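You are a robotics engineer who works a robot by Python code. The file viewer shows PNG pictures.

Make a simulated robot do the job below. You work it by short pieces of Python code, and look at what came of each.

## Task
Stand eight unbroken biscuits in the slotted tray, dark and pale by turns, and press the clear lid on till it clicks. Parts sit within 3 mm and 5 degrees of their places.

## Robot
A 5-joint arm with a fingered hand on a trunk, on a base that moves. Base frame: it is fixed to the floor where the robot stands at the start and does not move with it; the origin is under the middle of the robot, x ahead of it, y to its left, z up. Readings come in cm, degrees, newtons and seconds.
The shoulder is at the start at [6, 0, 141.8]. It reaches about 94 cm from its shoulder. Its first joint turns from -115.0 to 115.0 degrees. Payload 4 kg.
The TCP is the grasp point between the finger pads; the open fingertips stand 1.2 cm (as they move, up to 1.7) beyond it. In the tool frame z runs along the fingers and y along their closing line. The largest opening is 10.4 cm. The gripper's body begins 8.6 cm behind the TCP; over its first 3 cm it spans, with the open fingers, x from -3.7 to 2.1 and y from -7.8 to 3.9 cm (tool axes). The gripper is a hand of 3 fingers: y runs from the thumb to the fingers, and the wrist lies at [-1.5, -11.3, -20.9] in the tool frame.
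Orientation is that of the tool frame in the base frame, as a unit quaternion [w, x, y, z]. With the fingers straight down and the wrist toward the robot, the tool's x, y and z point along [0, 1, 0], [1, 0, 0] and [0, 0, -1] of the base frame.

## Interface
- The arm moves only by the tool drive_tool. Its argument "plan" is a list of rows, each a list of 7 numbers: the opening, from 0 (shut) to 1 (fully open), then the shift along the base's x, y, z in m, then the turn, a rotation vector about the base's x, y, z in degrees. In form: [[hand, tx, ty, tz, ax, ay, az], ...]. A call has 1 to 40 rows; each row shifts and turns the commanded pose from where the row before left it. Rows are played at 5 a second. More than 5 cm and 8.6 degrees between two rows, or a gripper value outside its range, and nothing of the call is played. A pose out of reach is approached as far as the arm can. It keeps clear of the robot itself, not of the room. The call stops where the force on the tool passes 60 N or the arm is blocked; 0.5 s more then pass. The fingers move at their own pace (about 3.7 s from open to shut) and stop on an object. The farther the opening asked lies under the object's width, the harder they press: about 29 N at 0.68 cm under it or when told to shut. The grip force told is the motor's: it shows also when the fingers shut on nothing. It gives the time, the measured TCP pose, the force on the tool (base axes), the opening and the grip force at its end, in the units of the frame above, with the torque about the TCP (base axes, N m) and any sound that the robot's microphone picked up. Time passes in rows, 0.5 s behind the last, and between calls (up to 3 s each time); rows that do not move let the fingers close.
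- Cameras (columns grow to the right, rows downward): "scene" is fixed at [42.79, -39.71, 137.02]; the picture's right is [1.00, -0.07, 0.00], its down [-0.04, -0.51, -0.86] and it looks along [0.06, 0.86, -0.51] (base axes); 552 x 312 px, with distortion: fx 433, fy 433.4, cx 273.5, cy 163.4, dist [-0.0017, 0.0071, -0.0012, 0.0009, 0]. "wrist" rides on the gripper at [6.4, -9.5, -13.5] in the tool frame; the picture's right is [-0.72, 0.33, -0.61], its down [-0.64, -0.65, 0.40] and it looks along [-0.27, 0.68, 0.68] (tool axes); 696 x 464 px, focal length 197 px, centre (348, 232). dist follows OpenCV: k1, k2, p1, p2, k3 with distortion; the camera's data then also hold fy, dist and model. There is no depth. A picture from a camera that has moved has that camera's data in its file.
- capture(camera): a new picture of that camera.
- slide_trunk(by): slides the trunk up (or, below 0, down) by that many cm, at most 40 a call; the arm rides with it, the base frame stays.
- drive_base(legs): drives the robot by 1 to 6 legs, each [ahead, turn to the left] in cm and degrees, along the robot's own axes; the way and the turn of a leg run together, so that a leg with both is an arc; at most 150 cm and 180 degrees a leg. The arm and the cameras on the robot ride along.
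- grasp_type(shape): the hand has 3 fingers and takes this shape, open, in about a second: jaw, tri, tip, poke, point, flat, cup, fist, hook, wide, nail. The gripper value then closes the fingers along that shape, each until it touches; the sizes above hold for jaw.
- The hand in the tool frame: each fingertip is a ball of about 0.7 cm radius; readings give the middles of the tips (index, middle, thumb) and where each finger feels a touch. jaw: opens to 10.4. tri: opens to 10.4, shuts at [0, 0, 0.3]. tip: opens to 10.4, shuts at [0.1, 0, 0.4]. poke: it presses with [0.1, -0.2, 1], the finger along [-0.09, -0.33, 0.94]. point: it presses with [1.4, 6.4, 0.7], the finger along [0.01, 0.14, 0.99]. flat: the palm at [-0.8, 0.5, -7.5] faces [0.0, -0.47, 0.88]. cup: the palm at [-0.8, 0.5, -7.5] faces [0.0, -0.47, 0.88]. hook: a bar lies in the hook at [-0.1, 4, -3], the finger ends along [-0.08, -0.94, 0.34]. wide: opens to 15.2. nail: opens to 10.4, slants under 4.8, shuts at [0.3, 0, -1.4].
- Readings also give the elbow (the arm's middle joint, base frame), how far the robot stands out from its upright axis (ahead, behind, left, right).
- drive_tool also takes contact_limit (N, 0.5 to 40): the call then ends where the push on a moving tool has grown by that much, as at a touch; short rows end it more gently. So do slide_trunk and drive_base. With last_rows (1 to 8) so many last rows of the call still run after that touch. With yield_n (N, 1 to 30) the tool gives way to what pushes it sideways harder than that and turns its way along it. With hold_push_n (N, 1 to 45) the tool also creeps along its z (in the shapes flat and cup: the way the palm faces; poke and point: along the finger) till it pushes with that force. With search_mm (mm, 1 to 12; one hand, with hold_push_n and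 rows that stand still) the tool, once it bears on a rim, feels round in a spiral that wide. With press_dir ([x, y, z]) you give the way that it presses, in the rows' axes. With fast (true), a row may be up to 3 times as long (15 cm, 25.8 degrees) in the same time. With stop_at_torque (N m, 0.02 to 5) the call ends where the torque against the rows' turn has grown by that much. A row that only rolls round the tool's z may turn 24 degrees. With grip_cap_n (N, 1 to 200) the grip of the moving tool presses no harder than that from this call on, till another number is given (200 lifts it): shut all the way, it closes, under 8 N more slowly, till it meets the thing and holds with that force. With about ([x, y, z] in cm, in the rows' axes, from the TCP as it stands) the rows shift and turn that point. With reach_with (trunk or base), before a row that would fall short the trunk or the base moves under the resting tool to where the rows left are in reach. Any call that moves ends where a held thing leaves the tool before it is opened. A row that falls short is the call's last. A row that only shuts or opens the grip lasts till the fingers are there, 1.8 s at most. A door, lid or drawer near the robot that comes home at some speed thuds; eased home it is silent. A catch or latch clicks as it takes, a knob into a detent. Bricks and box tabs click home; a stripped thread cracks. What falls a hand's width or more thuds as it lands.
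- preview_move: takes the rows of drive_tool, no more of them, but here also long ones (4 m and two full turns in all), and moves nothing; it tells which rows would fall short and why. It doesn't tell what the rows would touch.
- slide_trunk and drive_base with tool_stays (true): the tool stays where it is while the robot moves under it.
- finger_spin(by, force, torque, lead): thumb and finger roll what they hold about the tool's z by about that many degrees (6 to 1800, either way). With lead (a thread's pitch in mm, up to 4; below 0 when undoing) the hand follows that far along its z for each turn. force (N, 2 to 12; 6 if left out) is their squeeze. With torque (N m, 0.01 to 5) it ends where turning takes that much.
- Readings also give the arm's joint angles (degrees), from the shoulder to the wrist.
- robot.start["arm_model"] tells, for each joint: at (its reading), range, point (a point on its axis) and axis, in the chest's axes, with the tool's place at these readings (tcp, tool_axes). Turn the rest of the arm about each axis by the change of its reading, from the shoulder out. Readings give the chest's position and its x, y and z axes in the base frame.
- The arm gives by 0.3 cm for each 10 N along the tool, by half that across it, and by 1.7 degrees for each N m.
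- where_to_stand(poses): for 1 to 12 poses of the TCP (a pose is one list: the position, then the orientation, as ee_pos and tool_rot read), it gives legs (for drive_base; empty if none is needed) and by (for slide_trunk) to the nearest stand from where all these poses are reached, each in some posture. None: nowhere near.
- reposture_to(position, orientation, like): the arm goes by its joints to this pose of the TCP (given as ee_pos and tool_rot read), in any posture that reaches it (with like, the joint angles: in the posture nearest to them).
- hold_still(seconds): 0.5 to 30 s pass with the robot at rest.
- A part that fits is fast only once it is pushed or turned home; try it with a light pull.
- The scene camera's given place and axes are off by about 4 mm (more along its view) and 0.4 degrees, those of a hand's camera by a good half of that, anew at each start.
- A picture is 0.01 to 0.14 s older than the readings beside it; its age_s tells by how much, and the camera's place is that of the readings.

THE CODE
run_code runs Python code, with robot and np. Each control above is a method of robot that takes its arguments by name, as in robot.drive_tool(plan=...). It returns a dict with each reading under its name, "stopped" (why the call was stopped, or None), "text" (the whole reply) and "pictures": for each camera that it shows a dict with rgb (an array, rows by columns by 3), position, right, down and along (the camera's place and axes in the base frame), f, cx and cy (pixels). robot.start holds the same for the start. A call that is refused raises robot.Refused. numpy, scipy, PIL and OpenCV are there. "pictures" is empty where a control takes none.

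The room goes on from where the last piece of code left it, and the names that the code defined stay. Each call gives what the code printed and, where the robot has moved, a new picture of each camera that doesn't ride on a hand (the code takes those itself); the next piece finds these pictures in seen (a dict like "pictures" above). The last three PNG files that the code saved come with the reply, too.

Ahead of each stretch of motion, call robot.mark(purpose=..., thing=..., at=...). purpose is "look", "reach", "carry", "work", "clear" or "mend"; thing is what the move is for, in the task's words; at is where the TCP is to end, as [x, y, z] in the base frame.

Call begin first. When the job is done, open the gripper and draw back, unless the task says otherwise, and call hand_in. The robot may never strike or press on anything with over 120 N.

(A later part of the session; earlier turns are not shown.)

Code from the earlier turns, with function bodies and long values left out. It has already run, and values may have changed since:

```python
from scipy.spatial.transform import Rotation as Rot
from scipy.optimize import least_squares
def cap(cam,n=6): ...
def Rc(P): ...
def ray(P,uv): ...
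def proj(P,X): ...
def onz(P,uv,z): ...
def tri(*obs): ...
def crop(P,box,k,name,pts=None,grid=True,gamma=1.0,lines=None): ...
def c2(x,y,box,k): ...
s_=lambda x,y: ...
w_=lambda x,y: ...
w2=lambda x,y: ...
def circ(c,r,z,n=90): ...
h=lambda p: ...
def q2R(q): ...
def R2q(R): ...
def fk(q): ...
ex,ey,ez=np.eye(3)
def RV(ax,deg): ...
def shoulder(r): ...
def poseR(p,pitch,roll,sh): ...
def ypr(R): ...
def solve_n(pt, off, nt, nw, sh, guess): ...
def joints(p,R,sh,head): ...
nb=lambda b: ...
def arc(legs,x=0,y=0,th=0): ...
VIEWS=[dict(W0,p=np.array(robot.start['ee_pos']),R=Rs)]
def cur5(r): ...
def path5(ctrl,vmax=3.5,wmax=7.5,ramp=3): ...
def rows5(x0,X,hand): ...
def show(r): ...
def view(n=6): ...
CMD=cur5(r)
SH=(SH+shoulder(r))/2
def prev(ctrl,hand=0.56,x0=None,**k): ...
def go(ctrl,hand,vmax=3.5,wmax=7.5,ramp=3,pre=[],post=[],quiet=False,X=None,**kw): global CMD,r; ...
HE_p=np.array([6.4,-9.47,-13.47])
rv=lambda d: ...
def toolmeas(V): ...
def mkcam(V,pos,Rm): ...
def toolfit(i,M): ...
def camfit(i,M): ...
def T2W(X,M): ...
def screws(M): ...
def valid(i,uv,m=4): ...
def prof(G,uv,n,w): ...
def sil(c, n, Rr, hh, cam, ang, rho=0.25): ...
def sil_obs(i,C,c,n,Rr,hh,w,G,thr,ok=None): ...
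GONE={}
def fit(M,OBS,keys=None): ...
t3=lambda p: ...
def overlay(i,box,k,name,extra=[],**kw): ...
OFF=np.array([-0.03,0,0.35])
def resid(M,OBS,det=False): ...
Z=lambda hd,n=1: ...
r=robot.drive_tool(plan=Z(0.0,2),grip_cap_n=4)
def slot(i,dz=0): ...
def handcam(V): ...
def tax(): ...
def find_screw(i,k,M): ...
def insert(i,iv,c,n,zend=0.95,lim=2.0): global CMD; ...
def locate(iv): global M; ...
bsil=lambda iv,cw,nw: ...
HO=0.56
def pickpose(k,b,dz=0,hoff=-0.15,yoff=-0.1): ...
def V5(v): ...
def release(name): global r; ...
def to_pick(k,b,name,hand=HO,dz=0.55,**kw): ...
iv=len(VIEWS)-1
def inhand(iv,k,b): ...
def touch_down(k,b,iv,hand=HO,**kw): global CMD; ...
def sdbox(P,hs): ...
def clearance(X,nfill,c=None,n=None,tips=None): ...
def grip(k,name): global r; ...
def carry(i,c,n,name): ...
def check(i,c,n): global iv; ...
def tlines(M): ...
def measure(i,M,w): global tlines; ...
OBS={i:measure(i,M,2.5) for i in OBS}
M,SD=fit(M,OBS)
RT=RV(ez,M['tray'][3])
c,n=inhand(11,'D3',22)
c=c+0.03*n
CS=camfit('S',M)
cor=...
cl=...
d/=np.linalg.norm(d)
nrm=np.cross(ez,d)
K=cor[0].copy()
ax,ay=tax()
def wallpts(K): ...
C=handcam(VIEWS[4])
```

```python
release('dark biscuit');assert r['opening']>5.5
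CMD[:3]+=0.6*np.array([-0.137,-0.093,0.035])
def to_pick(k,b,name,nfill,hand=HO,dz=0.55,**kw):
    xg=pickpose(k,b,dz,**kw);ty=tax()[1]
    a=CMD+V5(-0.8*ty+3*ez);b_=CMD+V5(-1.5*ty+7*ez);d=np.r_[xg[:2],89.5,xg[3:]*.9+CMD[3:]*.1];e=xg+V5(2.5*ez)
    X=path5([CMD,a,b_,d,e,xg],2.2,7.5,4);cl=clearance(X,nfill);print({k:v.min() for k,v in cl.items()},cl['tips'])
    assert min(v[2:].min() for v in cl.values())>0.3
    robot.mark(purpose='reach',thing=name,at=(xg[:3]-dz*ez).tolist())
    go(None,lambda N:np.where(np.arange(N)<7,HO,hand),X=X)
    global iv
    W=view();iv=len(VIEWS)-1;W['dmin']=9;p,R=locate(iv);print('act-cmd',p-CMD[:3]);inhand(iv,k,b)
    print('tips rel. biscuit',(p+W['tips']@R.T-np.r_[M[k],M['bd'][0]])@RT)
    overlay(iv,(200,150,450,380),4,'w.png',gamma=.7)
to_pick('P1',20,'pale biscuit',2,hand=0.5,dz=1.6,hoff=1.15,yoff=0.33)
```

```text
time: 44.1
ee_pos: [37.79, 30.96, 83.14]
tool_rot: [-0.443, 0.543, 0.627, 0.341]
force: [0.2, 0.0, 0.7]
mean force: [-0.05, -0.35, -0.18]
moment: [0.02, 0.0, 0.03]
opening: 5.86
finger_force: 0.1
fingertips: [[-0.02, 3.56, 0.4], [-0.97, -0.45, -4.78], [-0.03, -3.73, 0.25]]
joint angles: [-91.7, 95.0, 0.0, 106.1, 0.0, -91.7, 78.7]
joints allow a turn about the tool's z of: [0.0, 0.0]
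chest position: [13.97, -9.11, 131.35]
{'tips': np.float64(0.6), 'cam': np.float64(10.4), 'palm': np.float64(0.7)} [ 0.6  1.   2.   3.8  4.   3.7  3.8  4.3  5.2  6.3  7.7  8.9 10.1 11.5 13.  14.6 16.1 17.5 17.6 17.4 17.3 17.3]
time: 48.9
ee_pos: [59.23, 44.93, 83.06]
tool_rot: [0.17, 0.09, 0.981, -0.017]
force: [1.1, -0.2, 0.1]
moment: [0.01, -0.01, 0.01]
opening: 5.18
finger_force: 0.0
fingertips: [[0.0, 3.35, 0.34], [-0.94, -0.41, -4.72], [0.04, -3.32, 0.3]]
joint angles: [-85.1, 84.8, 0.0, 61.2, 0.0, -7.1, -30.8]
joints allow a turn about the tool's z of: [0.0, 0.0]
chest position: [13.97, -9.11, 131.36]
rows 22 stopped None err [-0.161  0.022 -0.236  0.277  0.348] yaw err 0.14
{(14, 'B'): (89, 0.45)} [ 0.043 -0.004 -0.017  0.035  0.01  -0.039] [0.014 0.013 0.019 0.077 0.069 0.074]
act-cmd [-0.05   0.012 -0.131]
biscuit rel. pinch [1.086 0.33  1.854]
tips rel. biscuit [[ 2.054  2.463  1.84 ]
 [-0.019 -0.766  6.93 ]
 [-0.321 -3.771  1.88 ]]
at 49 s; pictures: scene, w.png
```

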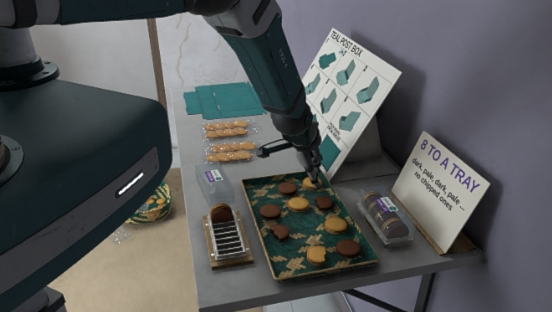

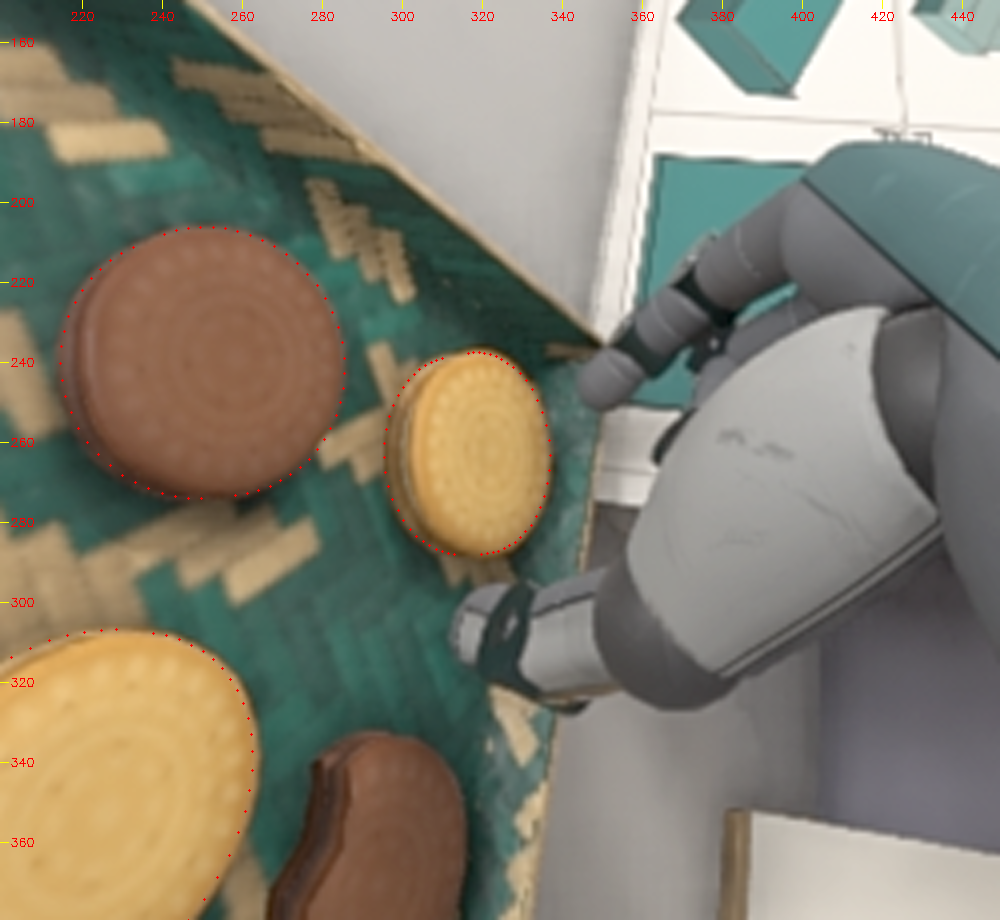

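```python
M,SD=fit(M,OBS,['P1','D1','P2','v14']);print(M['P1'],M['D1'],M['P2'])
p,R=toolfit(iv,M);CMD[:3]=.3*CMD[:3]+.7*p
way=[(1.3,1.12,.31),(.95,1.12,.31),(.6,1.1,.32),(.35,1.0,.38),(.25,.75,.5),(.2,.45,.6),(.18,.15,.68),(.16,-.08,.72),(.09,-.15,.73),(.03,-.15,.73),(-.03,-.15,.73),(-.09,-.15,.73),(-.15,-.15,.73),(-.21,-.15,.73)]
X=np.array([pickpose('P1',20,z,hoff=a,yoff=b) for z,a,b in way])
robot.mark(purpose='reach',thing='pale biscuit',at=X[-4][:3].tolist())
go(None,0.5,X=X,contact_limit=2.0)
W=view();iv=len(VIEWS)-1;W['dmin']=9;GONE['P1']=iv;p,R=locate(iv)
def refind(k,iv):
    C=camfit(iv,M);rgb=C['rgb'].astype(float);RG=rgb[...,0]-rgb[...,1];xy=M[k].copy()
    for w in (5,2,1.5):
        o=sil_obs(iv,C,np.r_[xy,M['bd'][0]],ez,*M['bd'][1:],w,RG,lambda a,b:a>5 and b<-4)
        f=lambda x:((o[:,1:3]-proj(C,sil(np.r_[x,M['bd'][0]],ez,*M['bd'][1:],C['position'],o[:,0])[0]))*o[:,3:]).sum(1)-M['eb'][0]
        s=least_squares(f,xy,loss='soft_l1',f_scale=.4);xy=s.x
    print('moved',xy-M[k],len(o),s.fun.std());return xy
M['P1n']=refind('P1',iv);c,n=inhand(iv,'P1n',20);xyn=M.pop('P1n')
overlay(iv,(270,200,400,350),7,'w.png',extra=[bsil(iv,np.r_[xyn,M['bd'][0]],ez)],gamma=.7)
```

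```text
[58.459 45.404] [52.369 43.564] [54.132 37.247]
time: 52.2
ee_pos: [57.86, 44.76, 81.59]
tool_rot: [0.171, 0.082, 0.982, -0.015]
force: [0.7, 0.1, 1.3]
moment: [0.03, -0.03, 0.0]
opening: 5.23
finger_force: 0.0
fingertips: [[0.0, 3.35, 0.34], [-0.94, -0.41, -4.72], [0.04, -3.32, 0.3]]
touch: [[0.31, 3.64, 1.15], -, -]
joint angles: [-85.9, 86.2, 0.0, 61.6, 0.0, -9.0, -30.9]
joints allow a turn about the tool's z of: [0.0, 0.0]
chest position: [13.97, -9.12, 131.35]
stopped in row 14: the force on the tool changed by as much as was asked; the commanded pose now lies on the row's line, as far along as the tool got
rows 14 stopped stopped in row 14: the force on the tool changed by as much as was asked; the commanded pose now lies on the row's line, as far along as the tool got err [-0.184  0.027  0.104  0.171  0.277] yaw err 0.2
{(15, 'B'): (65, 0.4)} [ 0.093  0.005 -0.131  0.049  0.016 -0.047] [0.016 0.013 0.02  0.088 0.072 0.085]
moved [-0.461 -0.457] 10 0.24321922386540232
biscuit rel. pinch [0.132 0.233 0.229]
at 52 s; pictures: scene, w.png
```

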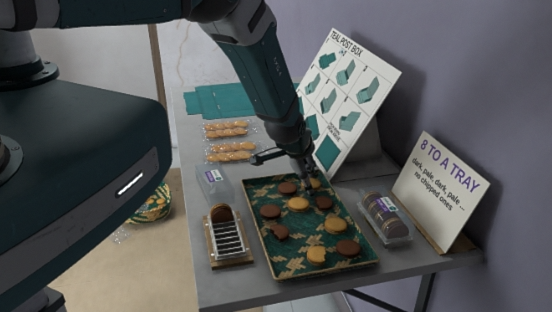

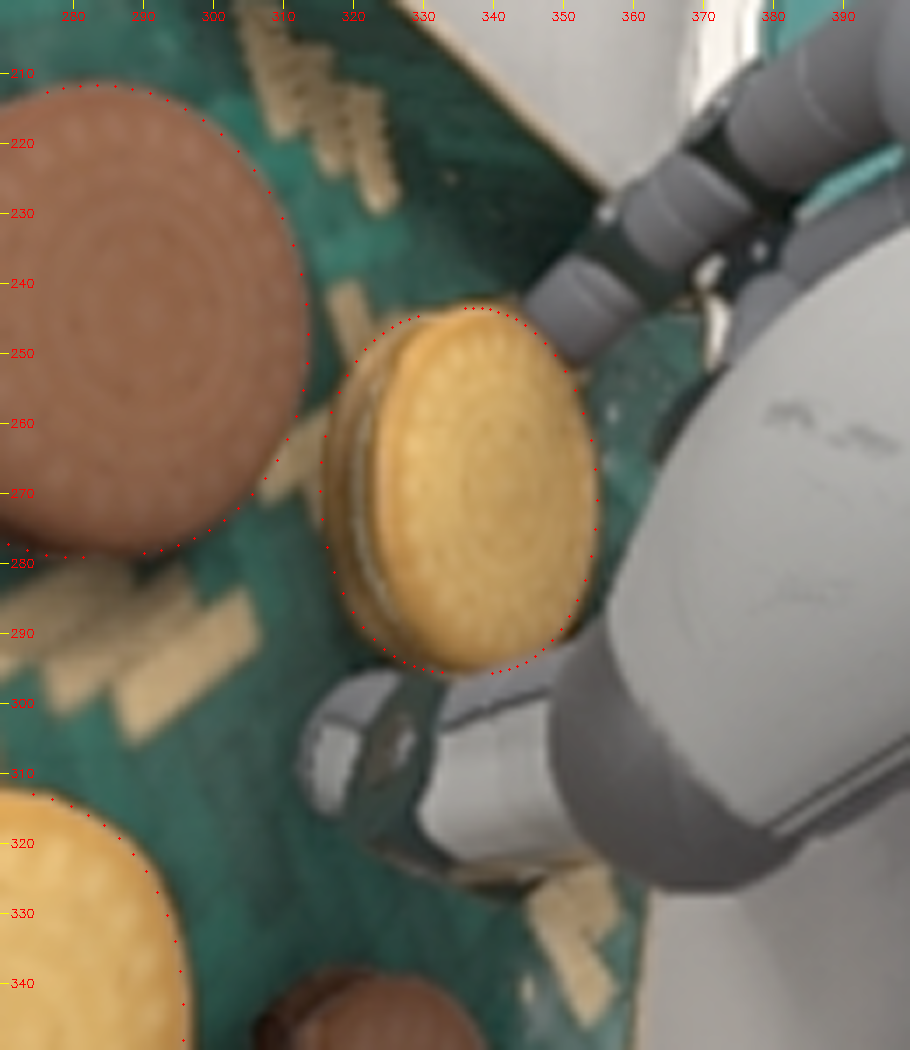

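```python
CMD=np.r_[p,ypr(R)[1:]]
c=c+0.05*n
c[1]=grip('P1','pale biscuit');GONE['P1']=15
carry(2,c,n,'pale biscuit');check(2,c,n)
```

```text
time: 53.7
ee_pos: [57.87, 44.74, 81.61]
tool_rot: [0.17, 0.082, 0.982, -0.017]
force: [0.7, -0.9, 1.6]
mean force: [0.05, 0.27, 1.12]
moment: [-0.01, -0.04, -0.02]
opening: 4.19
finger_force: 3.6
fingertips: [[0.0, 2.82, 0.41], [-0.92, -0.4, -5.37], [0.0, -2.89, 0.23]]
touch: [[-0.13, 2.33, 0.43], -, [0.09, -2.38, 0.38]]
joint angles: [-85.9, 86.2, 0.0, 61.6, 0.0, -8.8, -30.9]
joints allow a turn about the tool's z of: [0.0, 0.0]
chest position: [13.96, -9.11, 131.36]
{'tips': np.float64(1.2), 'cam': np.float64(8.9), 'palm': np.float64(2.2), 'bis': np.float64(0.5)} [16.3 16.2 15.9 15.4 14.7 13.6 12.4 11.2 10.2  9.3  8.7  7.5  6.3  5.3  4.4  3.7  3.2  1.9  1.   0.7  0.5] phi 4.7454315392223645
time: 58.3
ee_pos: [38.27, 29.17, 85.35]
tool_rot: [-0.415, 0.507, 0.644, 0.396]
force: [0.7, -1.0, -0.6]
moment: [-0.01, 0.03, -0.03]
opening: 4.24
finger_force: 3.8
fingertips: [[0.0, 2.82, 0.41], [-1.0, -0.44, -5.37], [0.0, -2.89, 0.23]]
touch: [[0.01, 2.3, 0.39], -, [-0.09, -2.34, 0.34]]
joint angles: [-90.1, 96.2, 0.0, 107.8, 0.0, -101.4, 73.5]
joints allow a turn about the tool's z of: [0.0, 0.0]
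chest position: [13.97, -9.11, 131.36]
rows 21 stopped None err [ 0.073 -0.109  0.215  0.061 -0.545] yaw err -0.19
{(16, 'L'): (12, 0.28), (16, 'B'): (59, 0.29), (16, 'S'): (4, 0.29)} [ 0.015  0.062  0.032 -0.029  0.001 -0.018] [0.017 0.022 0.031 0.069 0.056 0.05 ]
off [ 0.176 -0.195  3.257] [-0.     1.    -0.007] act-cmd [ 0.186 -0.043  0.261]
at 58 s; pictures: scene, w.png
```

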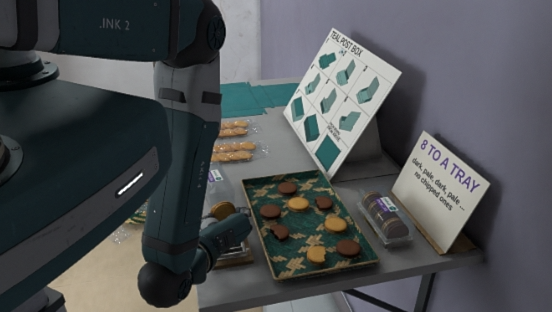

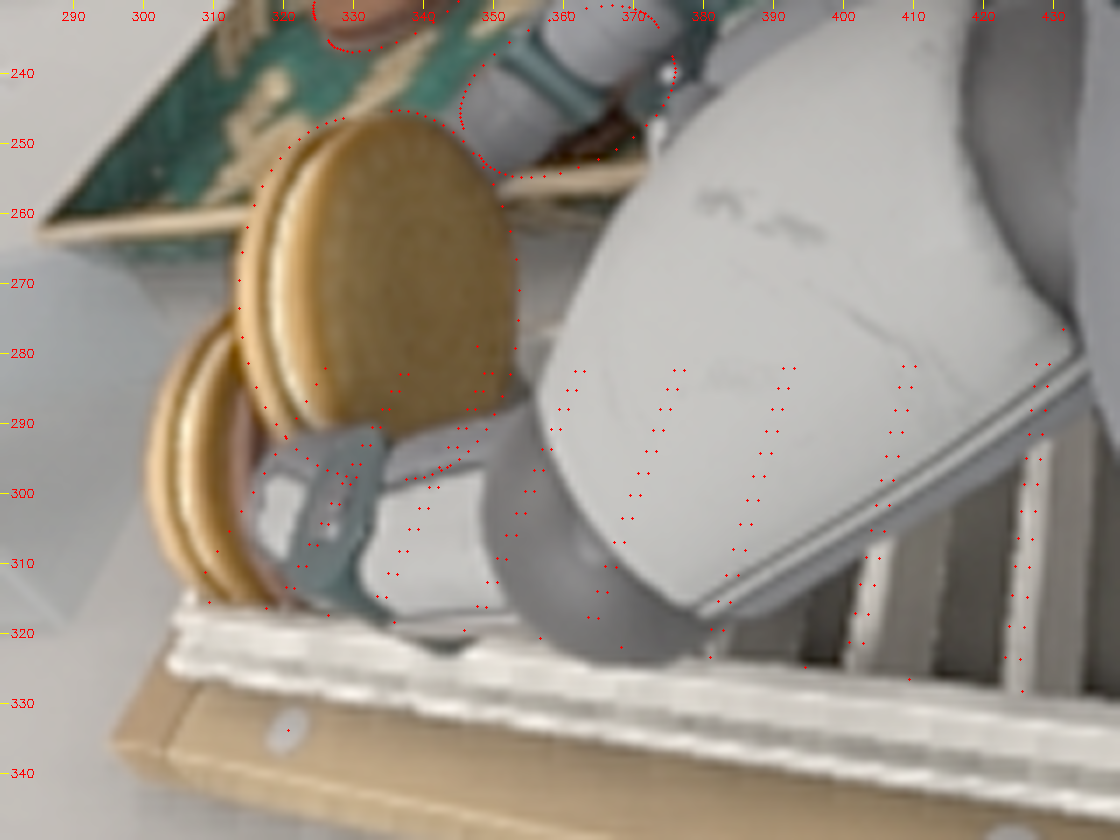

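```python
def insert(i,iv,c,n,lim=2.0):
    global CMD
    p,R=toolfit(iv,M);CMD=.25*CMD+.75*np.r_[p,ypr(R)[1:]]
    tz=((VIEWS[iv]['tips']-c)@R.T)[:,2];zend=max(0.75-tz[0],0.85-tz[2],0.6);print('zend',zend)
    z0=(p+R@c-slot(i))[2]
    zs=np.r_[z0-0.15,np.linspace(z0-0.35,zend+0.12,max(2,int(np.ceil((z0-zend)/0.28)))),zend]
    X=np.array([solve_n(slot(i,z),c,n,tax()[1],SH,CMD[3:])[0] for z in zs])
    return go(None,0.0,X=X,contact_limit=lim)
c=c+0.025*n;c[1]-=0.03
insert(2,iv,c,n);check(2,c,n)
```

```text
zend 1.1668512012772179
time: 61.6
ee_pos: [37.82, 29.51, 83.23]
tool_rot: [-0.42, 0.506, 0.644, 0.391]
force: [-0.1, -0.5, -0.4]
moment: [0.0, -0.01, 0.06]
opening: 4.19
finger_force: 3.8
fingertips: [[0.0, 2.82, 0.41], [-0.85, -0.34, -5.5], [0.06, -2.86, 0.35]]
touch: [[0.05, 2.3, 0.41], -, [0.17, -2.29, 0.28]]
joint angles: [-90.7, 99.5, 0.0, 103.6, 0.0, -100.0, 74.1]
joints allow a turn about the tool's z of: [0.0, 0.0]
chest position: [13.96, -9.11, 131.35]
rows 10 stopped None err [-0.39   0.132 -0.074  0.21  -0.235] yaw err 0.42
{(17, 'L'): (2, 0.73), (17, 'B'): (92, 0.34), (17, 'S'): (2, 0.1)} [ 0.095  0.017 -0.007 -0.031  0.031  0.001] [0.023 0.022 0.033 0.069 0.061 0.045]
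off [-0.158  0.12   1.124] [-0.008  1.    -0.005] act-cmd [-0.171  0.093 -0.04 ]
at 62 s; pictures: scene, w.png
```

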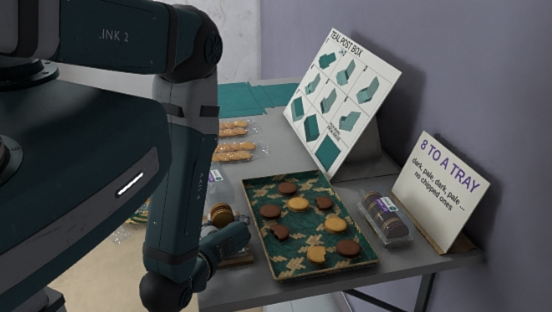

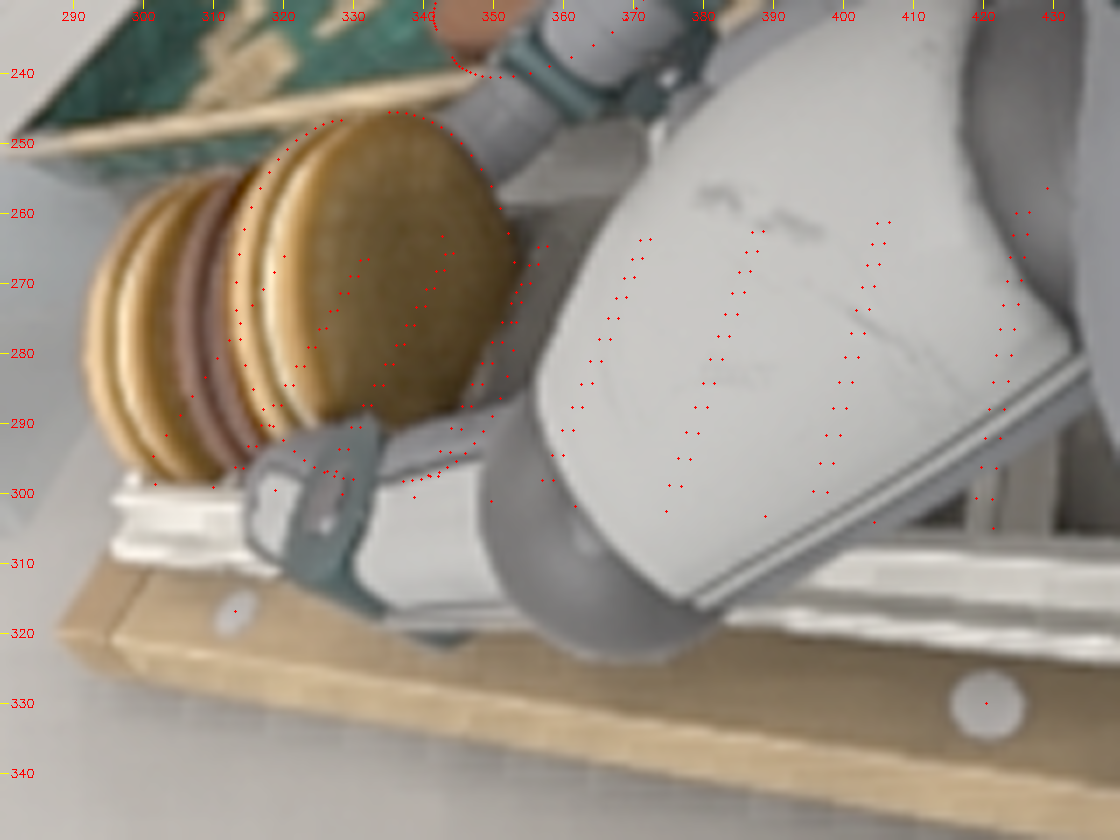

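```python
for i,b in ((3,26),(3,28),(4,30),(4,32),(5,33),(5,35),(6,36),(6,38),(7,39),(7,41)):
    xs,R_,e=solve_n(slot(i,1),OFF+0.3*nb(b),nb(b),tax()[1],SH,[25,70]);print(i,b,round(np.degrees(np.arcsin(R_[2,1])),1),end=' | ')
def trim(f=0.6): CMD[:3]+=f*(toolfit(iv,M)[0]-CMD[:3])
release('pale biscuit');assert r['opening']>5.5;trim()
to_pick('D2',27,'dark biscuit',3,hand=0.54)
```

```text
3 26 2.7 | 3 28 0.7 | 4 30 3.4 | 4 32 1.4 | 5 33 4.9 | 5 35 2.6 | 6 36 6.0 | 6 38 3.5 | 7 39 6.9 | 7 41 4.3 | time: 62.7
ee_pos: [37.85, 29.52, 83.21]
tool_rot: [-0.42, 0.506, 0.644, 0.391]
force: [-0.3, -0.3, -0.1]
mean force: [0.14, -0.01, -0.15]
moment: [-0.01, -0.02, -0.01]
opening: 5.92
finger_force: 0.1
fingertips: [[0.04, 3.58, 0.42], [-0.93, -0.37, -4.87], [0.13, -3.84, 0.35]]
joint angles: [-90.7, 99.5, 0.0, 103.5, 0.0, -100.0, 74.1]
joints allow a turn about the tool's z of: [0.0, 0.0]
chest position: [13.97, -9.11, 131.35]
{'tips': np.float64(0.7), 'cam': np.float64(6.7), 'palm': np.float64(0.9)} [0.7 1.2 2.3 4.  4.1 3.8 3.4 3.1 2.9 2.9 2.9 3.2 3.6 4.1 4.7 5.3 6.  6.6 7.  6.3 5.8 5.4 5.2]
time: 67.6
ee_pos: [47.34, 34.99, 82.24]
tool_rot: [0.231, -0.009, 0.973, 0.002]
force: [-0.1, -0.4, -0.5]
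moment: [0.05, 0.02, 0.0]
opening: 5.69
finger_force: 0.0
fingertips: [[-0.05, 3.53, 0.42], [-0.92, -0.35, -4.78], [0.0, -3.68, 0.32]]
joint angles: [-90.0, 75.2, 0.0, 99.1, 0.0, -38.7, -39.9]
joints allow a turn about the tool's z of: [0.0, 0.0]
chest position: [13.98, -9.11, 131.35]
rows 23 stopped None err [-0.147 -0.053  0.015  0.162  0.343] yaw err 0.1
{(18, 'L'): (4, 0.25), (18, 'B'): (44, 0.46), (18, 'S'): (2, 0.07)} [ 0.08  -0.021 -0.069  0.01   0.004  0.023] [0.009 0.017 0.024 0.07  0.059 0.045]
act-cmd [-0.057 -0.068 -0.103]
biscuit rel. pinch [-0.214 -0.031  0.825]
tips rel. biscuit [[ 0.387  3.545  0.77 ]
 [-1.748 -0.047  5.809]
 [-0.806 -3.567  0.843]]
at 68 s; pictures: scene, w.png
```

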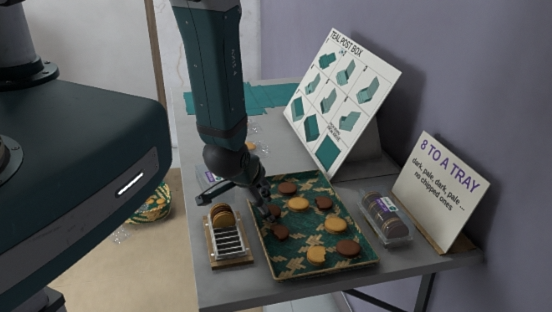

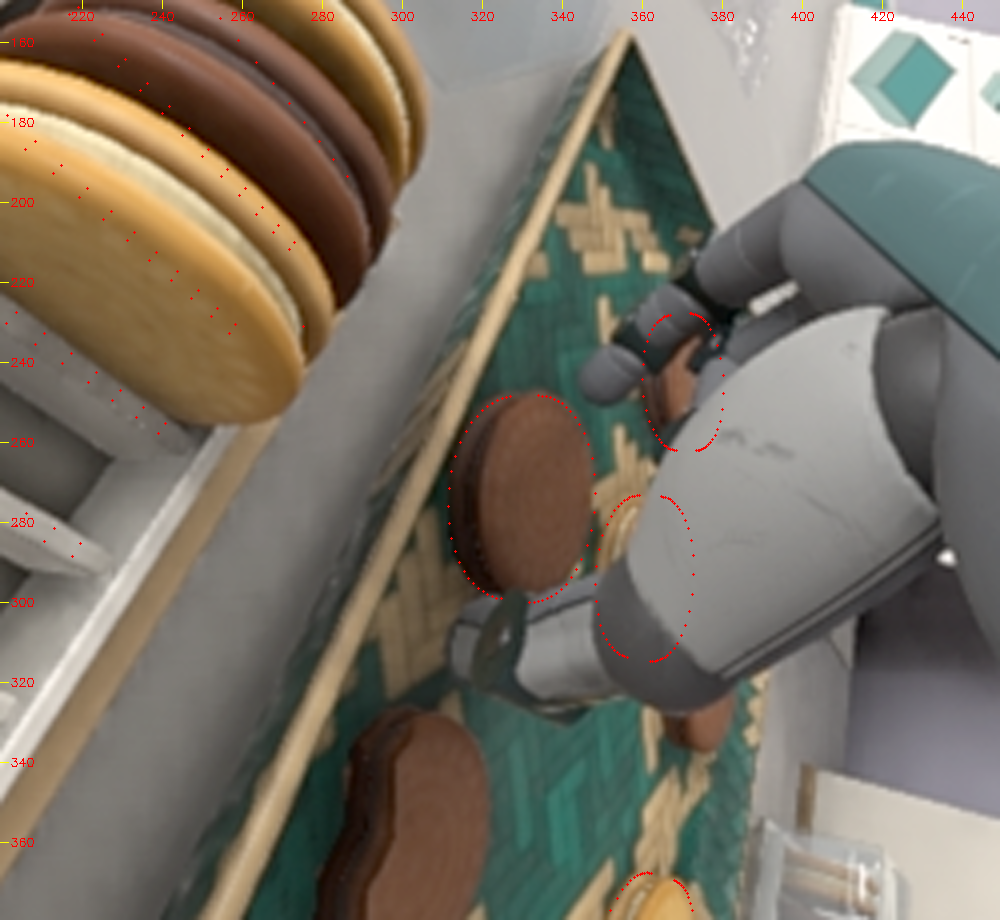

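```python
_m2=measure
def measure(i,M,w):
    O=_m2(i,M,w)
    if i!='S' and VIEWS[i].get('dmin',0)>=8:O=[o for o in O if o[1]!='wl']
    return O
def touch_down(k,b,hand=HO,**kw):
    global CMD,iv
    p,R=toolfit(iv,M);CMD[:3]=.3*CMD[:3]+.7*p
    z0=CMD[2]-pickpose(k,b,0,**kw)[2]
    X=np.array([pickpose(k,b,z,**kw) for z in (.6,0.42,0.27,0.15,0.06,-0.02,-0.08,-0.14,-0.2,-.26) if z<z0-.05])
    go(None,hand,X=X,contact_limit=1.5)
    W=view();iv=len(VIEWS)-1;W['dmin']=9;p,R=locate(iv);CMD=np.r_[p,ypr(R)[1:]]
    c,n=inhand(iv,k,b)
    T=[t for t in r.get('touch',[]) if isinstance(t,(list,tuple,np.ndarray)) and len(t)==3]
    d=[np.array(t)@n-M['bd'][2]-c@n for t in T];print('touch-based minus visual',d,r.get('touch'))
    assert (c-OFF)@n<0.46
    return c,n
c,n=touch_down('D2',27,0.54)
c[1]=grip('D2','dark biscuit')-0.02;c=c+0.03*n
carry(3,c,n,'dark biscuit');check(3,c,n)
```

```text
time: 70.0
ee_pos: [47.35, 35.23, 81.63]
tool_rot: [0.23, -0.009, 0.973, 0.003]
force: [0.5, -0.4, 0.2]
moment: [0.01, 0.0, 0.01]
opening: 5.63
finger_force: 0.0
fingertips: [[-0.05, 3.53, 0.42], [-0.92, -0.35, -4.78], [0.07, -3.61, 0.35]]
joint angles: [-90.1, 76.1, 0.0, 98.0, 0.0, -38.6, -39.7]
joints allow a turn about the tool's z of: [0.0, 0.0]
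chest position: [13.96, -9.12, 131.35]
stopped in row 9: the force on the tool changed by as much as was asked; the commanded pose now lies on the row's line, as far along as the tool got
rows 9 stopped stopped in row 9: the force on the tool changed by as much as was asked; the commanded pose now lies on the row's line, as far along as the tool got err [-0.137  0.187  0.215  0.122  0.56 ] yaw err 0.28
{(19, 'B'): (39, 0.33)} [ 0.078 -0.017 -0.059 -0.002  0.005  0.013] [0.047 0.026 0.035 0.069 0.066 0.065]
biscuit rel. pinch [-0.188 -0.24   0.277]
touch-based minus visual [] None
time: 71.7
ee_pos: [47.27, 35.15, 81.66]
tool_rot: [0.23, -0.009, 0.973, 0.003]
force: [0.4, -0.2, 0.9]
mean force: [0.17, -0.04, 1.0]
moment: [0.04, -0.02, 0.01]
opening: 4.02
finger_force: 4.1
fingertips: [[0.0, 2.65, 0.37], [-0.88, -0.45, -5.24], [0.04, -3.0, 0.35]]
touch: [[0.12, 2.2, 0.66], -, [-0.13, -2.54, 0.42]]
joint angles: [-90.2, 76.1, 0.0, 98.2, 0.0, -38.9, -39.7]
joints allow a turn about the tool's z of: [0.0, 0.0]
chest position: [13.97, -9.12, 131.35]
{'tips': np.float64(1.4), 'cam': np.float64(6.6), 'palm': np.float64(3.3), 'bis': np.float64(0.5)} [5.3 5.2 5.3 6.  6.4 6.3 6.1 5.8 5.4 5.  4.6 4.2 3.9 3.7 3.5 3.4 3.2 2.  1.1 0.7 0.5] phi 2.718255391382492
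time: 76.4
ee_pos: [38.42, 27.45, 85.68]
tool_rot: [-0.387, 0.536, 0.662, 0.352]
force: [0.1, 0.4, 0.4]
moment: [-0.01, 0.02, -0.03]
opening: 4.09
finger_force: 3.7
fingertips: [[0.0, 2.65, 0.37], [-0.91, -0.43, -5.49], [-0.09, -3.12, 0.31]]
touch: [[-0.09, 2.05, 0.43], -, [-0.2, -2.53, 0.3]]
joint angles: [-88.9, 91.6, 0.0, 114.4, 0.0, -96.6, 70.6]
joints allow a turn about the tool's z of: [0.0, 0.0]
chest position: [13.97, -9.12, 131.36]
rows 21 stopped None err [-0.193 -0.264  0.181  0.12  -0.416] yaw err 0.24
{(20, 'L'): (9, 0.28), (20, 'B'): (40, 0.23), (20, 'S'): (4, 0.33)} [-0.007 -0.02   0.012 -0.007  0.024  0.006] [0.02  0.022 0.034 0.064 0.061 0.052]
off [-0.104 -0.31   3.199] [-0.007  1.    -0.006] act-cmd [-0.067 -0.201  0.203]
at 76 s; pictures: scene, w.png
```

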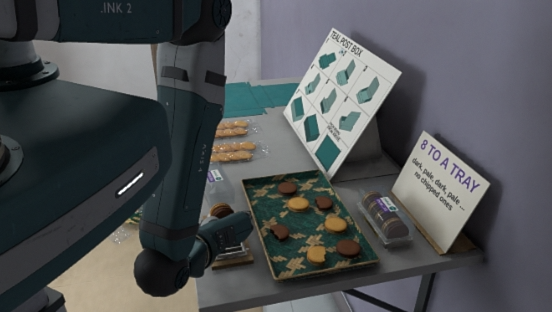

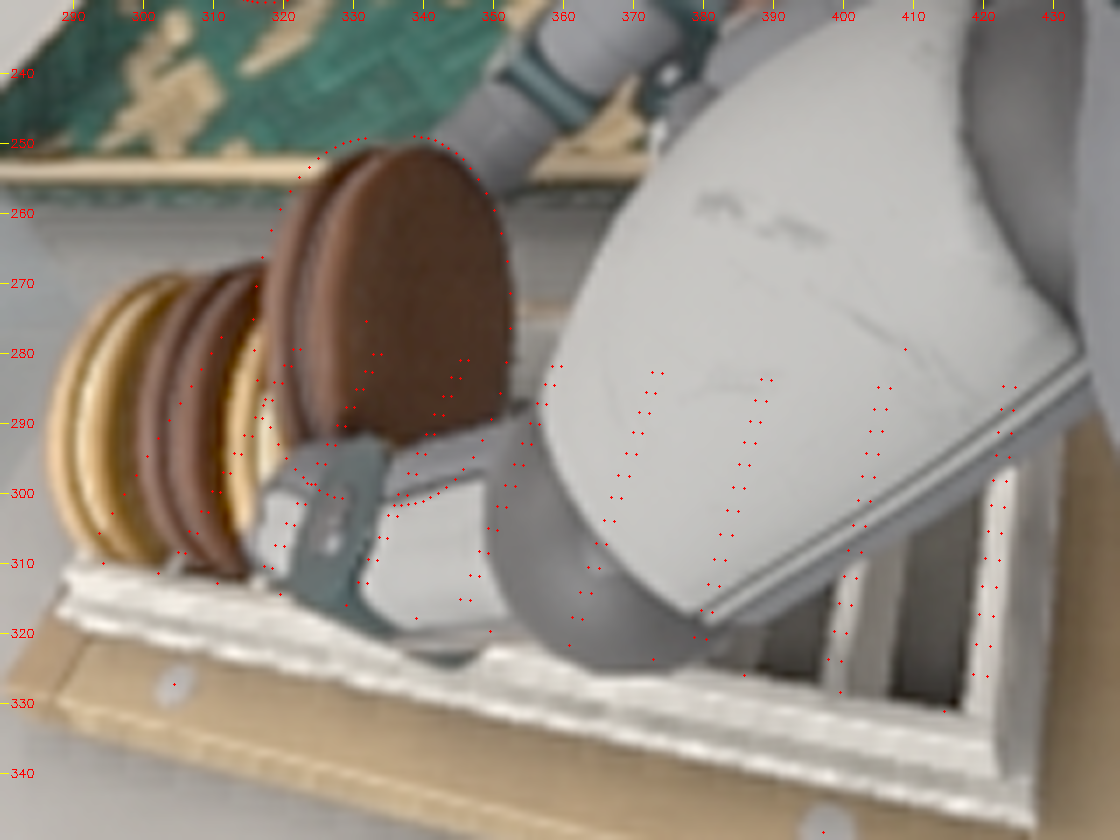

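```python
def settle(c,n,t0,t1):
    t0=np.array(t0)[[0,2]];t1=np.array(t1)[[0,2]];a=t0[0]-t0[1];b=t1[0]-t1[1]
    w=np.cross(a,b)/np.linalg.norm(a)/np.linalg.norm(b)
    return c+(t1-t0).mean(0),Rot.from_rotvec(w).apply(n)
c,n=settle(c,n,[[0.0,2.65,0.37],[0,0,0],[0.04,-3.0,0.35]],r['fingertips'])
def insert(i,iv,c,n,lim=2.0):
    global CMD
    p,R=toolfit(iv,M);CMD=.25*CMD+.75*np.r_[p,ypr(R)[1:]]
    xe,Re,e=solve_n(slot(i,1),c,n,tax()[1],SH,CMD[3:]);assert e<.01
    tz=((VIEWS[iv]['tips']-c)@Re.T)[:,2];zend=max(0.75-tz[0],0.85-tz[2],0.6);print('zend',zend,xe-CMD)
    z0=(p+R@c-slot(i))[2]
    zs=np.r_[z0-0.15,np.linspace(z0-0.35,zend+0.12,max(2,int(np.ceil((z0-zend)/0.28)))),zend]
    X=np.array([solve_n(slot(i,z)-0.02*tax()[1]+0.04*tax()[0],c,n,tax()[1],SH,CMD[3:])[0] for z in zs])
    return go(None,0.0,X=X,contact_limit=lim)
insert(3,iv,c,n);check(3,c,n)
```

```text
zend 0.6037820410036093 [ 0.097  0.325 -2.113  2.235  3.225]
time: 79.1
ee_pos: [38.75, 27.78, 83.13]
tool_rot: [-0.402, 0.554, 0.647, 0.337]
force: [0.3, -0.5, 1.2]
moment: [-0.03, -0.01, 0.0]
opening: 4.11
finger_force: 3.6
fingertips: [[0.0, 2.65, 0.37], [-0.84, -0.41, -5.57], [-0.09, -3.12, 0.31]]
touch: [[-0.09, 2.13, 0.34], -, [-0.21, -2.56, 0.38]]
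joint angles: [-88.8, 94.4, 0.0, 110.1, 0.0, -93.2, 73.4]
joints allow a turn about the tool's z of: [0.0, 0.0]
chest position: [13.97, -9.12, 131.36]
rows 12 stopped None err [ 0.049 -0.095 -0.013 -0.002 -0.265] yaw err 0.21
{(21, 'L'): (3, 0.73), (21, 'B'): (95, 0.27), (21, 'S'): (4, 0.1)} [-0.015  0.111  0.007  0.006 -0.004 -0.065] [0.018 0.022 0.029 0.062 0.055 0.053]
off [ 0.141 -0.052  0.67 ] [-0.004  1.    -0.003] act-cmd [ 0.105 -0.011  0.069]
at 80 s; pictures: scene, w.png
```

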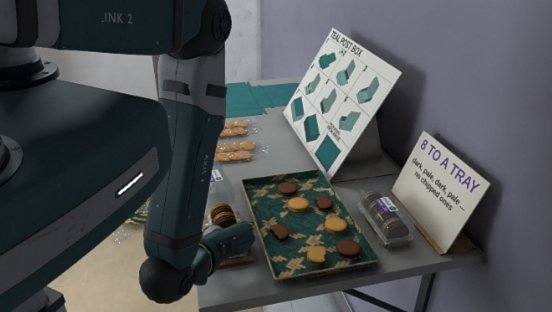

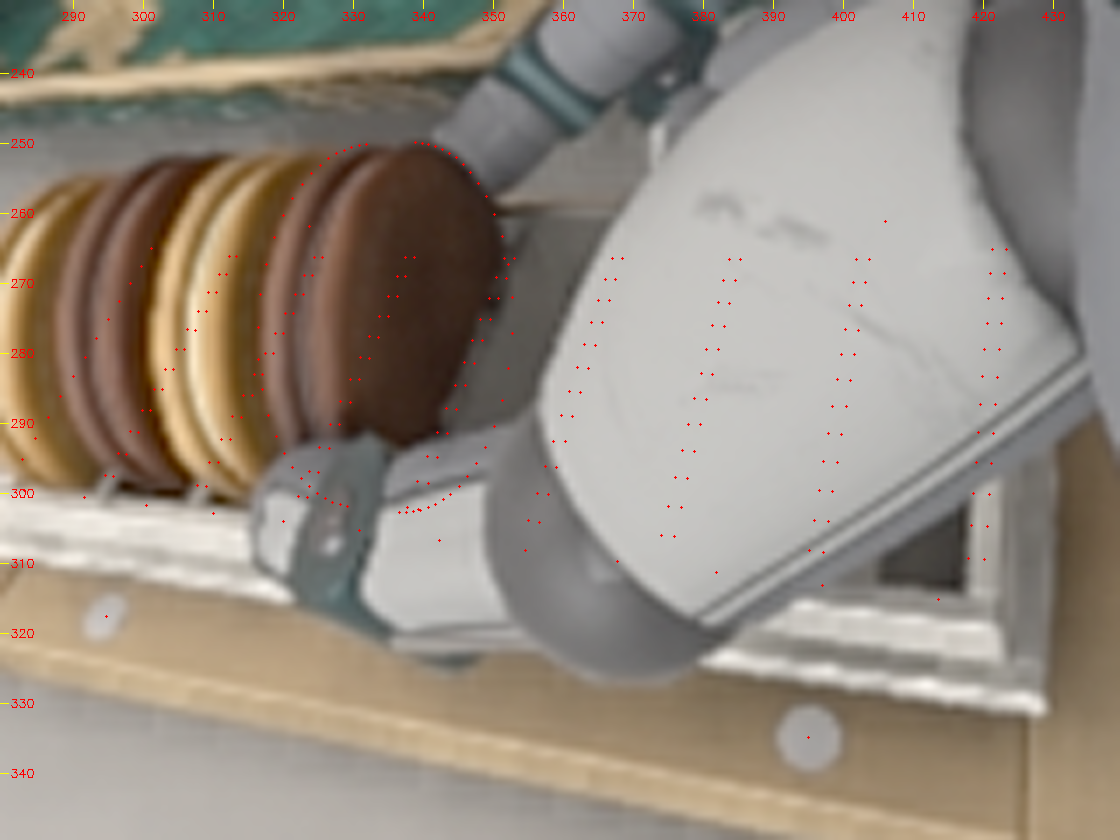

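```python
release('dark biscuit');assert r['opening']>5.5;trim()
to_pick('P2',31,'pale biscuit',4,hand=0.52)
```

```text
time: 81.0
ee_pos: [38.75, 27.76, 83.12]
tool_rot: [-0.401, 0.554, 0.647, 0.337]
force: [0.8, 0.1, -0.1]
mean force: [0.12, 0.1, 0.27]
moment: [0.02, -0.02, -0.01]
opening: 5.81
finger_force: 0.1
fingertips: [[0.01, 3.65, 0.35], [-0.9, -0.44, -4.89], [0.0, -3.71, 0.26]]
joint angles: [-88.8, 94.4, 0.0, 110.1, 0.0, -93.2, 73.4]
joints allow a turn about the tool's z of: [0.0, 0.0]
chest position: [13.97, -9.12, 131.35]
{'tips': np.float64(0.4), 'cam': np.float64(4.5), 'palm': np.float64(1.4)} [ 0.4  1.   2.1  3.8  3.8  3.6  3.4  3.4  3.7  4.2  4.9  5.8  6.8  7.8  9.  10.  11.1 12.1 12.8 12.2 11.8 11.6 11.5]
time: 86.0
ee_pos: [53.78, 37.42, 82.22]
tool_rot: [0.268, -0.008, 0.963, 0.0]
force: [1.1, 0.2, -0.7]
moment: [0.02, -0.03, -0.01]
opening: 5.44
finger_force: 0.0
fingertips: [[0.01, 3.43, 0.39], [-0.89, -0.43, -4.67], [-0.01, -3.5, 0.21]]
joint angles: [-86.2, 78.3, 0.0, 88.6, 0.0, -33.7, -45.1]
joints allow a turn about the tool's z of: [0.0, 0.0]
chest position: [13.97, -9.11, 131.36]
rows 23 stopped None err [ 0.006  0.077  0.008  0.145 -0.306] yaw err -0.01
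{(22, 'B'): (61, 0.35)} [ 0.077  0.019 -0.038  0.04   0.041 -0.014] [0.029 0.021 0.023 0.075 0.081 0.066]
act-cmd [ 0.075  0.072 -0.035]
biscuit rel. pinch [-0.074 -0.169  0.895]
tips rel. biscuit [[ 0.479  3.57   0.831]
 [-1.938  0.058  5.641]
 [-0.685 -3.262  1.013]]
at 86 s; pictures: scene, w.png
```

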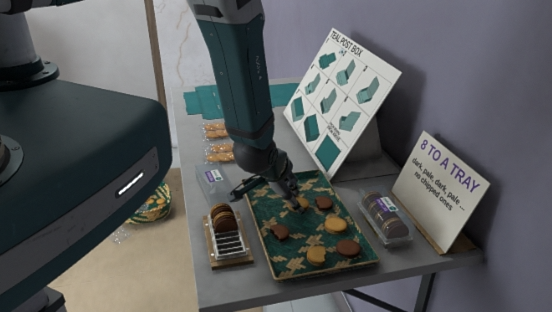

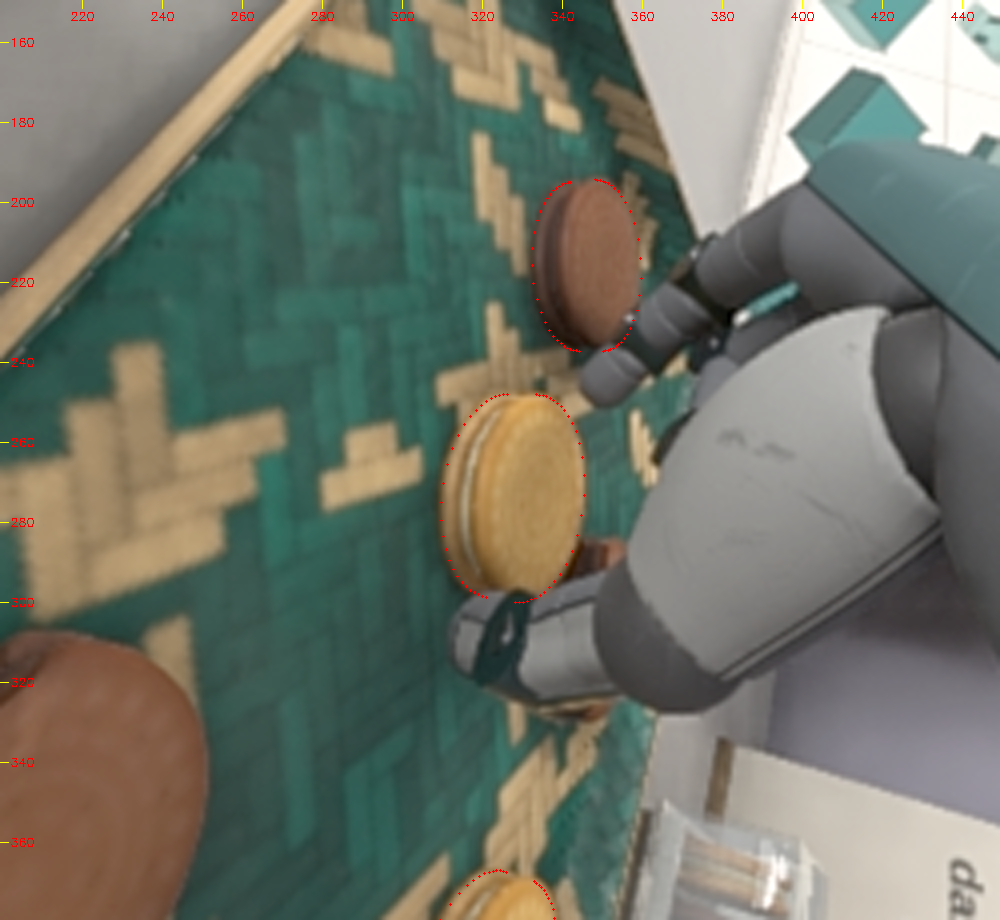

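```python
def fetch(i,k,b,name,hand,**kw):
    global c,n
    c,n=touch_down(k,b,hand,**kw)
    c[1]=grip(k,name)-0.03;c=c+0.025*n;t0=r['fingertips']
    carry(i,c,n,name);c,n=settle(c,n,t0,r['fingertips']);check(i,c,n)
def grip(k,name):
    global r
    r=robot.drive_tool(plan=Z(0.0,2),grip_cap_n=4);show(r);GONE[k]=len(VIEWS)
    assert 3.9<r['opening']<4.6
    return (r['fingertips'][0][1]+r['fingertips'][2][1])/2+0.045
fetch(4,'P2',31,'pale biscuit',0.52)
```

```text
time: 87.8
ee_pos: [53.66, 37.31, 81.55]
tool_rot: [0.267, -0.006, 0.964, 0.002]
force: [-0.8, 0.4, 2.6]
moment: [-0.03, -0.01, 0.0]
opening: 5.4
finger_force: 0.1
fingertips: [[0.01, 3.43, 0.39], [-0.89, -0.43, -4.67], [-0.01, -3.5, 0.21]]
touch: [[0.34, 3.75, 1.29], -, [0.24, -3.97, 1.22]]
joint angles: [-86.2, 79.3, 0.0, 87.9, 0.0, -34.0, -45.0]
joints allow a turn about the tool's z of: [0.0, 0.0]
chest position: [13.96, -9.12, 131.36]
stopped in row 7: the force on the tool changed by as much as was asked; the commanded pose now lies on the row's line, as far along as the tool got
rows 9 stopped stopped in row 7: the force on the tool changed by as much as was asked; the commanded pose now lies on the row's line, as far along as the tool got err [-0.114 -0.033  0.148 -0.01   0.071] yaw err 0.09
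{(23, 'B'): (48, 0.27)} [ 0.154  0.01  -0.137 -0.024 -0.006  0.022] [0.03  0.02  0.025 0.069 0.068 0.069]
biscuit rel. pinch [-0.067 -0.05   0.161]
touch-based minus visual [np.float64(0.26696986183799415), np.float64(0.14397243972763057)] [[0.34, 3.75, 1.29], None, [0.24, -3.97, 1.22]]
time: 89.9
ee_pos: [53.7, 37.28, 81.57]
tool_rot: [0.267, -0.007, 0.964, 0.001]
force: [-1.4, 0.4, 1.4]
mean force: [0.08, 0.36, 1.29]
moment: [-0.04, -0.01, -0.04]
opening: 4.21
finger_force: 3.4
fingertips: [[0.05, 2.65, 0.39], [-0.84, -0.41, -5.51], [-0.02, -3.0, 0.24]]
touch: [[-0.03, 2.23, 0.39], -, [0.12, -2.67, 0.63]]
joint angles: [-86.1, 79.2, 0.0, 88.0, 0.0, -33.9, -45.1]
joints allow a turn about the tool's z of: [0.0, 0.0]
chest position: [13.96, -9.12, 131.35]
{'tips': np.float64(1.3), 'cam': np.float64(4.3), 'palm': np.float64(4.0), 'bis': np.float64(0.5)} [11.8 11.8 11.7 11.6 11.5 11.  10.4  9.5  8.7  7.8  6.9  6.   5.1  4.4  3.9  3.5  3.2  2.   1.1  0.7  0.5] phi 3.2020510683787733
time: 94.7
ee_pos: [38.61, 26.19, 85.41]
tool_rot: [-0.363, 0.547, 0.676, 0.335]
force: [1.1, -0.3, -0.5]
moment: [0.01, 0.01, 0.04]
opening: 4.15
finger_force: 4.3
fingertips: [[0.05, 2.65, 0.39], [-0.91, -0.33, -5.58], [-0.11, -2.88, 0.35]]
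touch: [[0.07, 2.19, 0.35], -, [-0.1, -2.27, 0.38]]
joint angles: [-87.7, 90.3, 0.0, 116.9, 0.0, -95.2, 67.6]
joints allow a turn about the tool's z of: [0.0, 0.0]
chest position: [13.97, -9.12, 131.35]
rows 21 stopped None err [-0.268 -0.084  0.006 -0.082  0.087] yaw err 0.29
{(24, 'L'): (3, 0.48), (24, 'B'): (36, 0.36), (24, 'S'): (4, 0.16)} [ 0.041  0.063  0.068 -0.003 -0.022 -0.083] [0.025 0.028 0.043 0.065 0.067 0.077]
off [-0.088 -0.1    3.001] [0.003 1.    0.004] act-cmd [-0.146 -0.03   0.063]
at 95 s; pictures: scene, w.png
```

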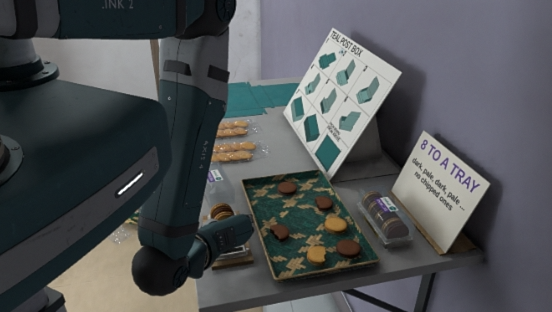

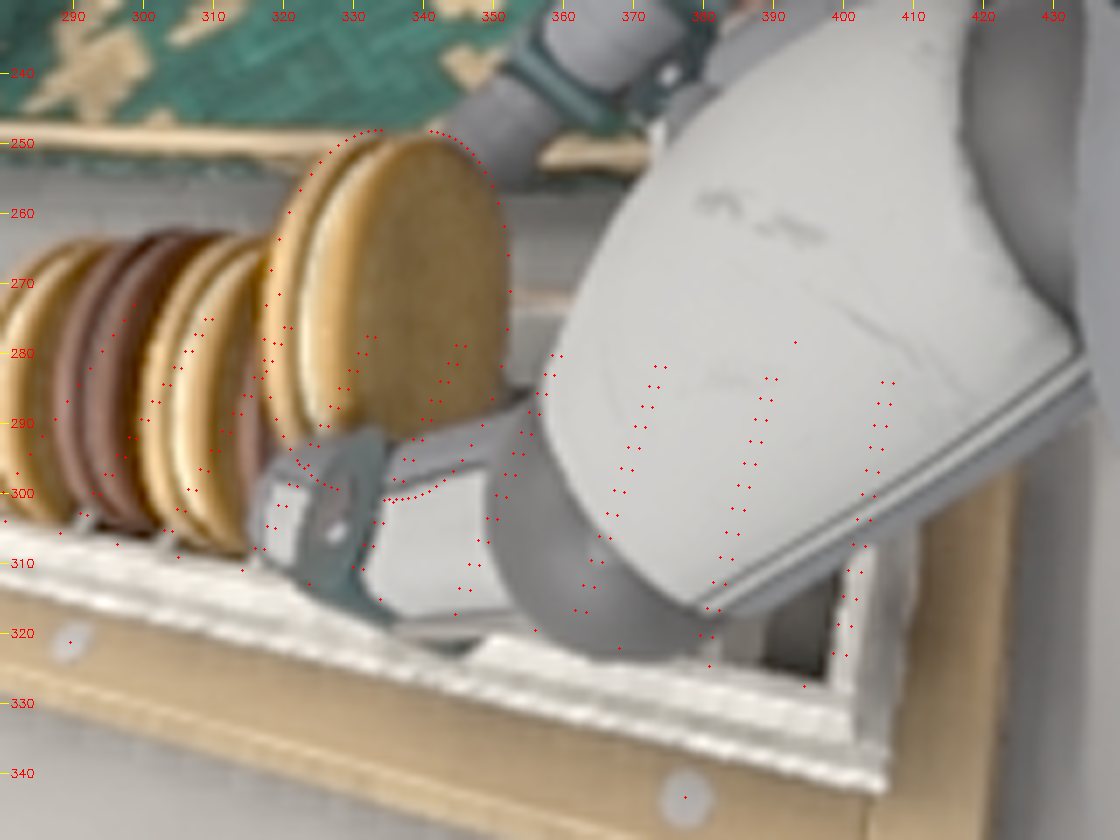

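```python
def alongray(c,n,dn):
    d=c-(HE_p+M['he'][:3]);c2_=c+d*dn/(d@n);c2_[1]=c[1];return c2_
c=alongray(c,n,0.10)
insert(4,iv,c,n);check(4,c,n)
```

```text
zend 0.8564224364937734 [ 0.034  0.007 -1.84  -0.657 -1.096]
time: 97.4
ee_pos: [38.93, 26.27, 83.47]
tool_rot: [-0.353, 0.541, 0.684, 0.339]
force: [0.8, 0.4, 0.5]
moment: [-0.01, -0.02, -0.01]
opening: 4.15
finger_force: 4.1
fingertips: [[0.05, 2.65, 0.39], [-0.91, -0.33, -5.58], [-0.11, -2.88, 0.35]]
touch: [[0.04, 2.23, 0.34], -, [-0.09, -2.25, 0.25]]
joint angles: [-87.5, 93.6, 0.0, 113.0, 0.0, -95.2, 66.1]
joints allow a turn about the tool's z of: [0.0, 0.0]
chest position: [13.97, -9.11, 131.35]
rows 10 stopped None err [ 0.086  0.024  0.001  0.283 -0.392] yaw err 0.07
{(25, 'B'): (60, 0.43), (25, 'S'): (4, 0.17)} [-0.028  0.012  0.011 -0.023  0.006 -0.141] [0.022 0.028 0.034 0.067 0.058 0.072]
off [ 0.191 -0.002  0.915] [-0.002  1.    -0.008] act-cmd [0.146 0.048 0.063]
at 97 s; pictures: scene, w.png
```

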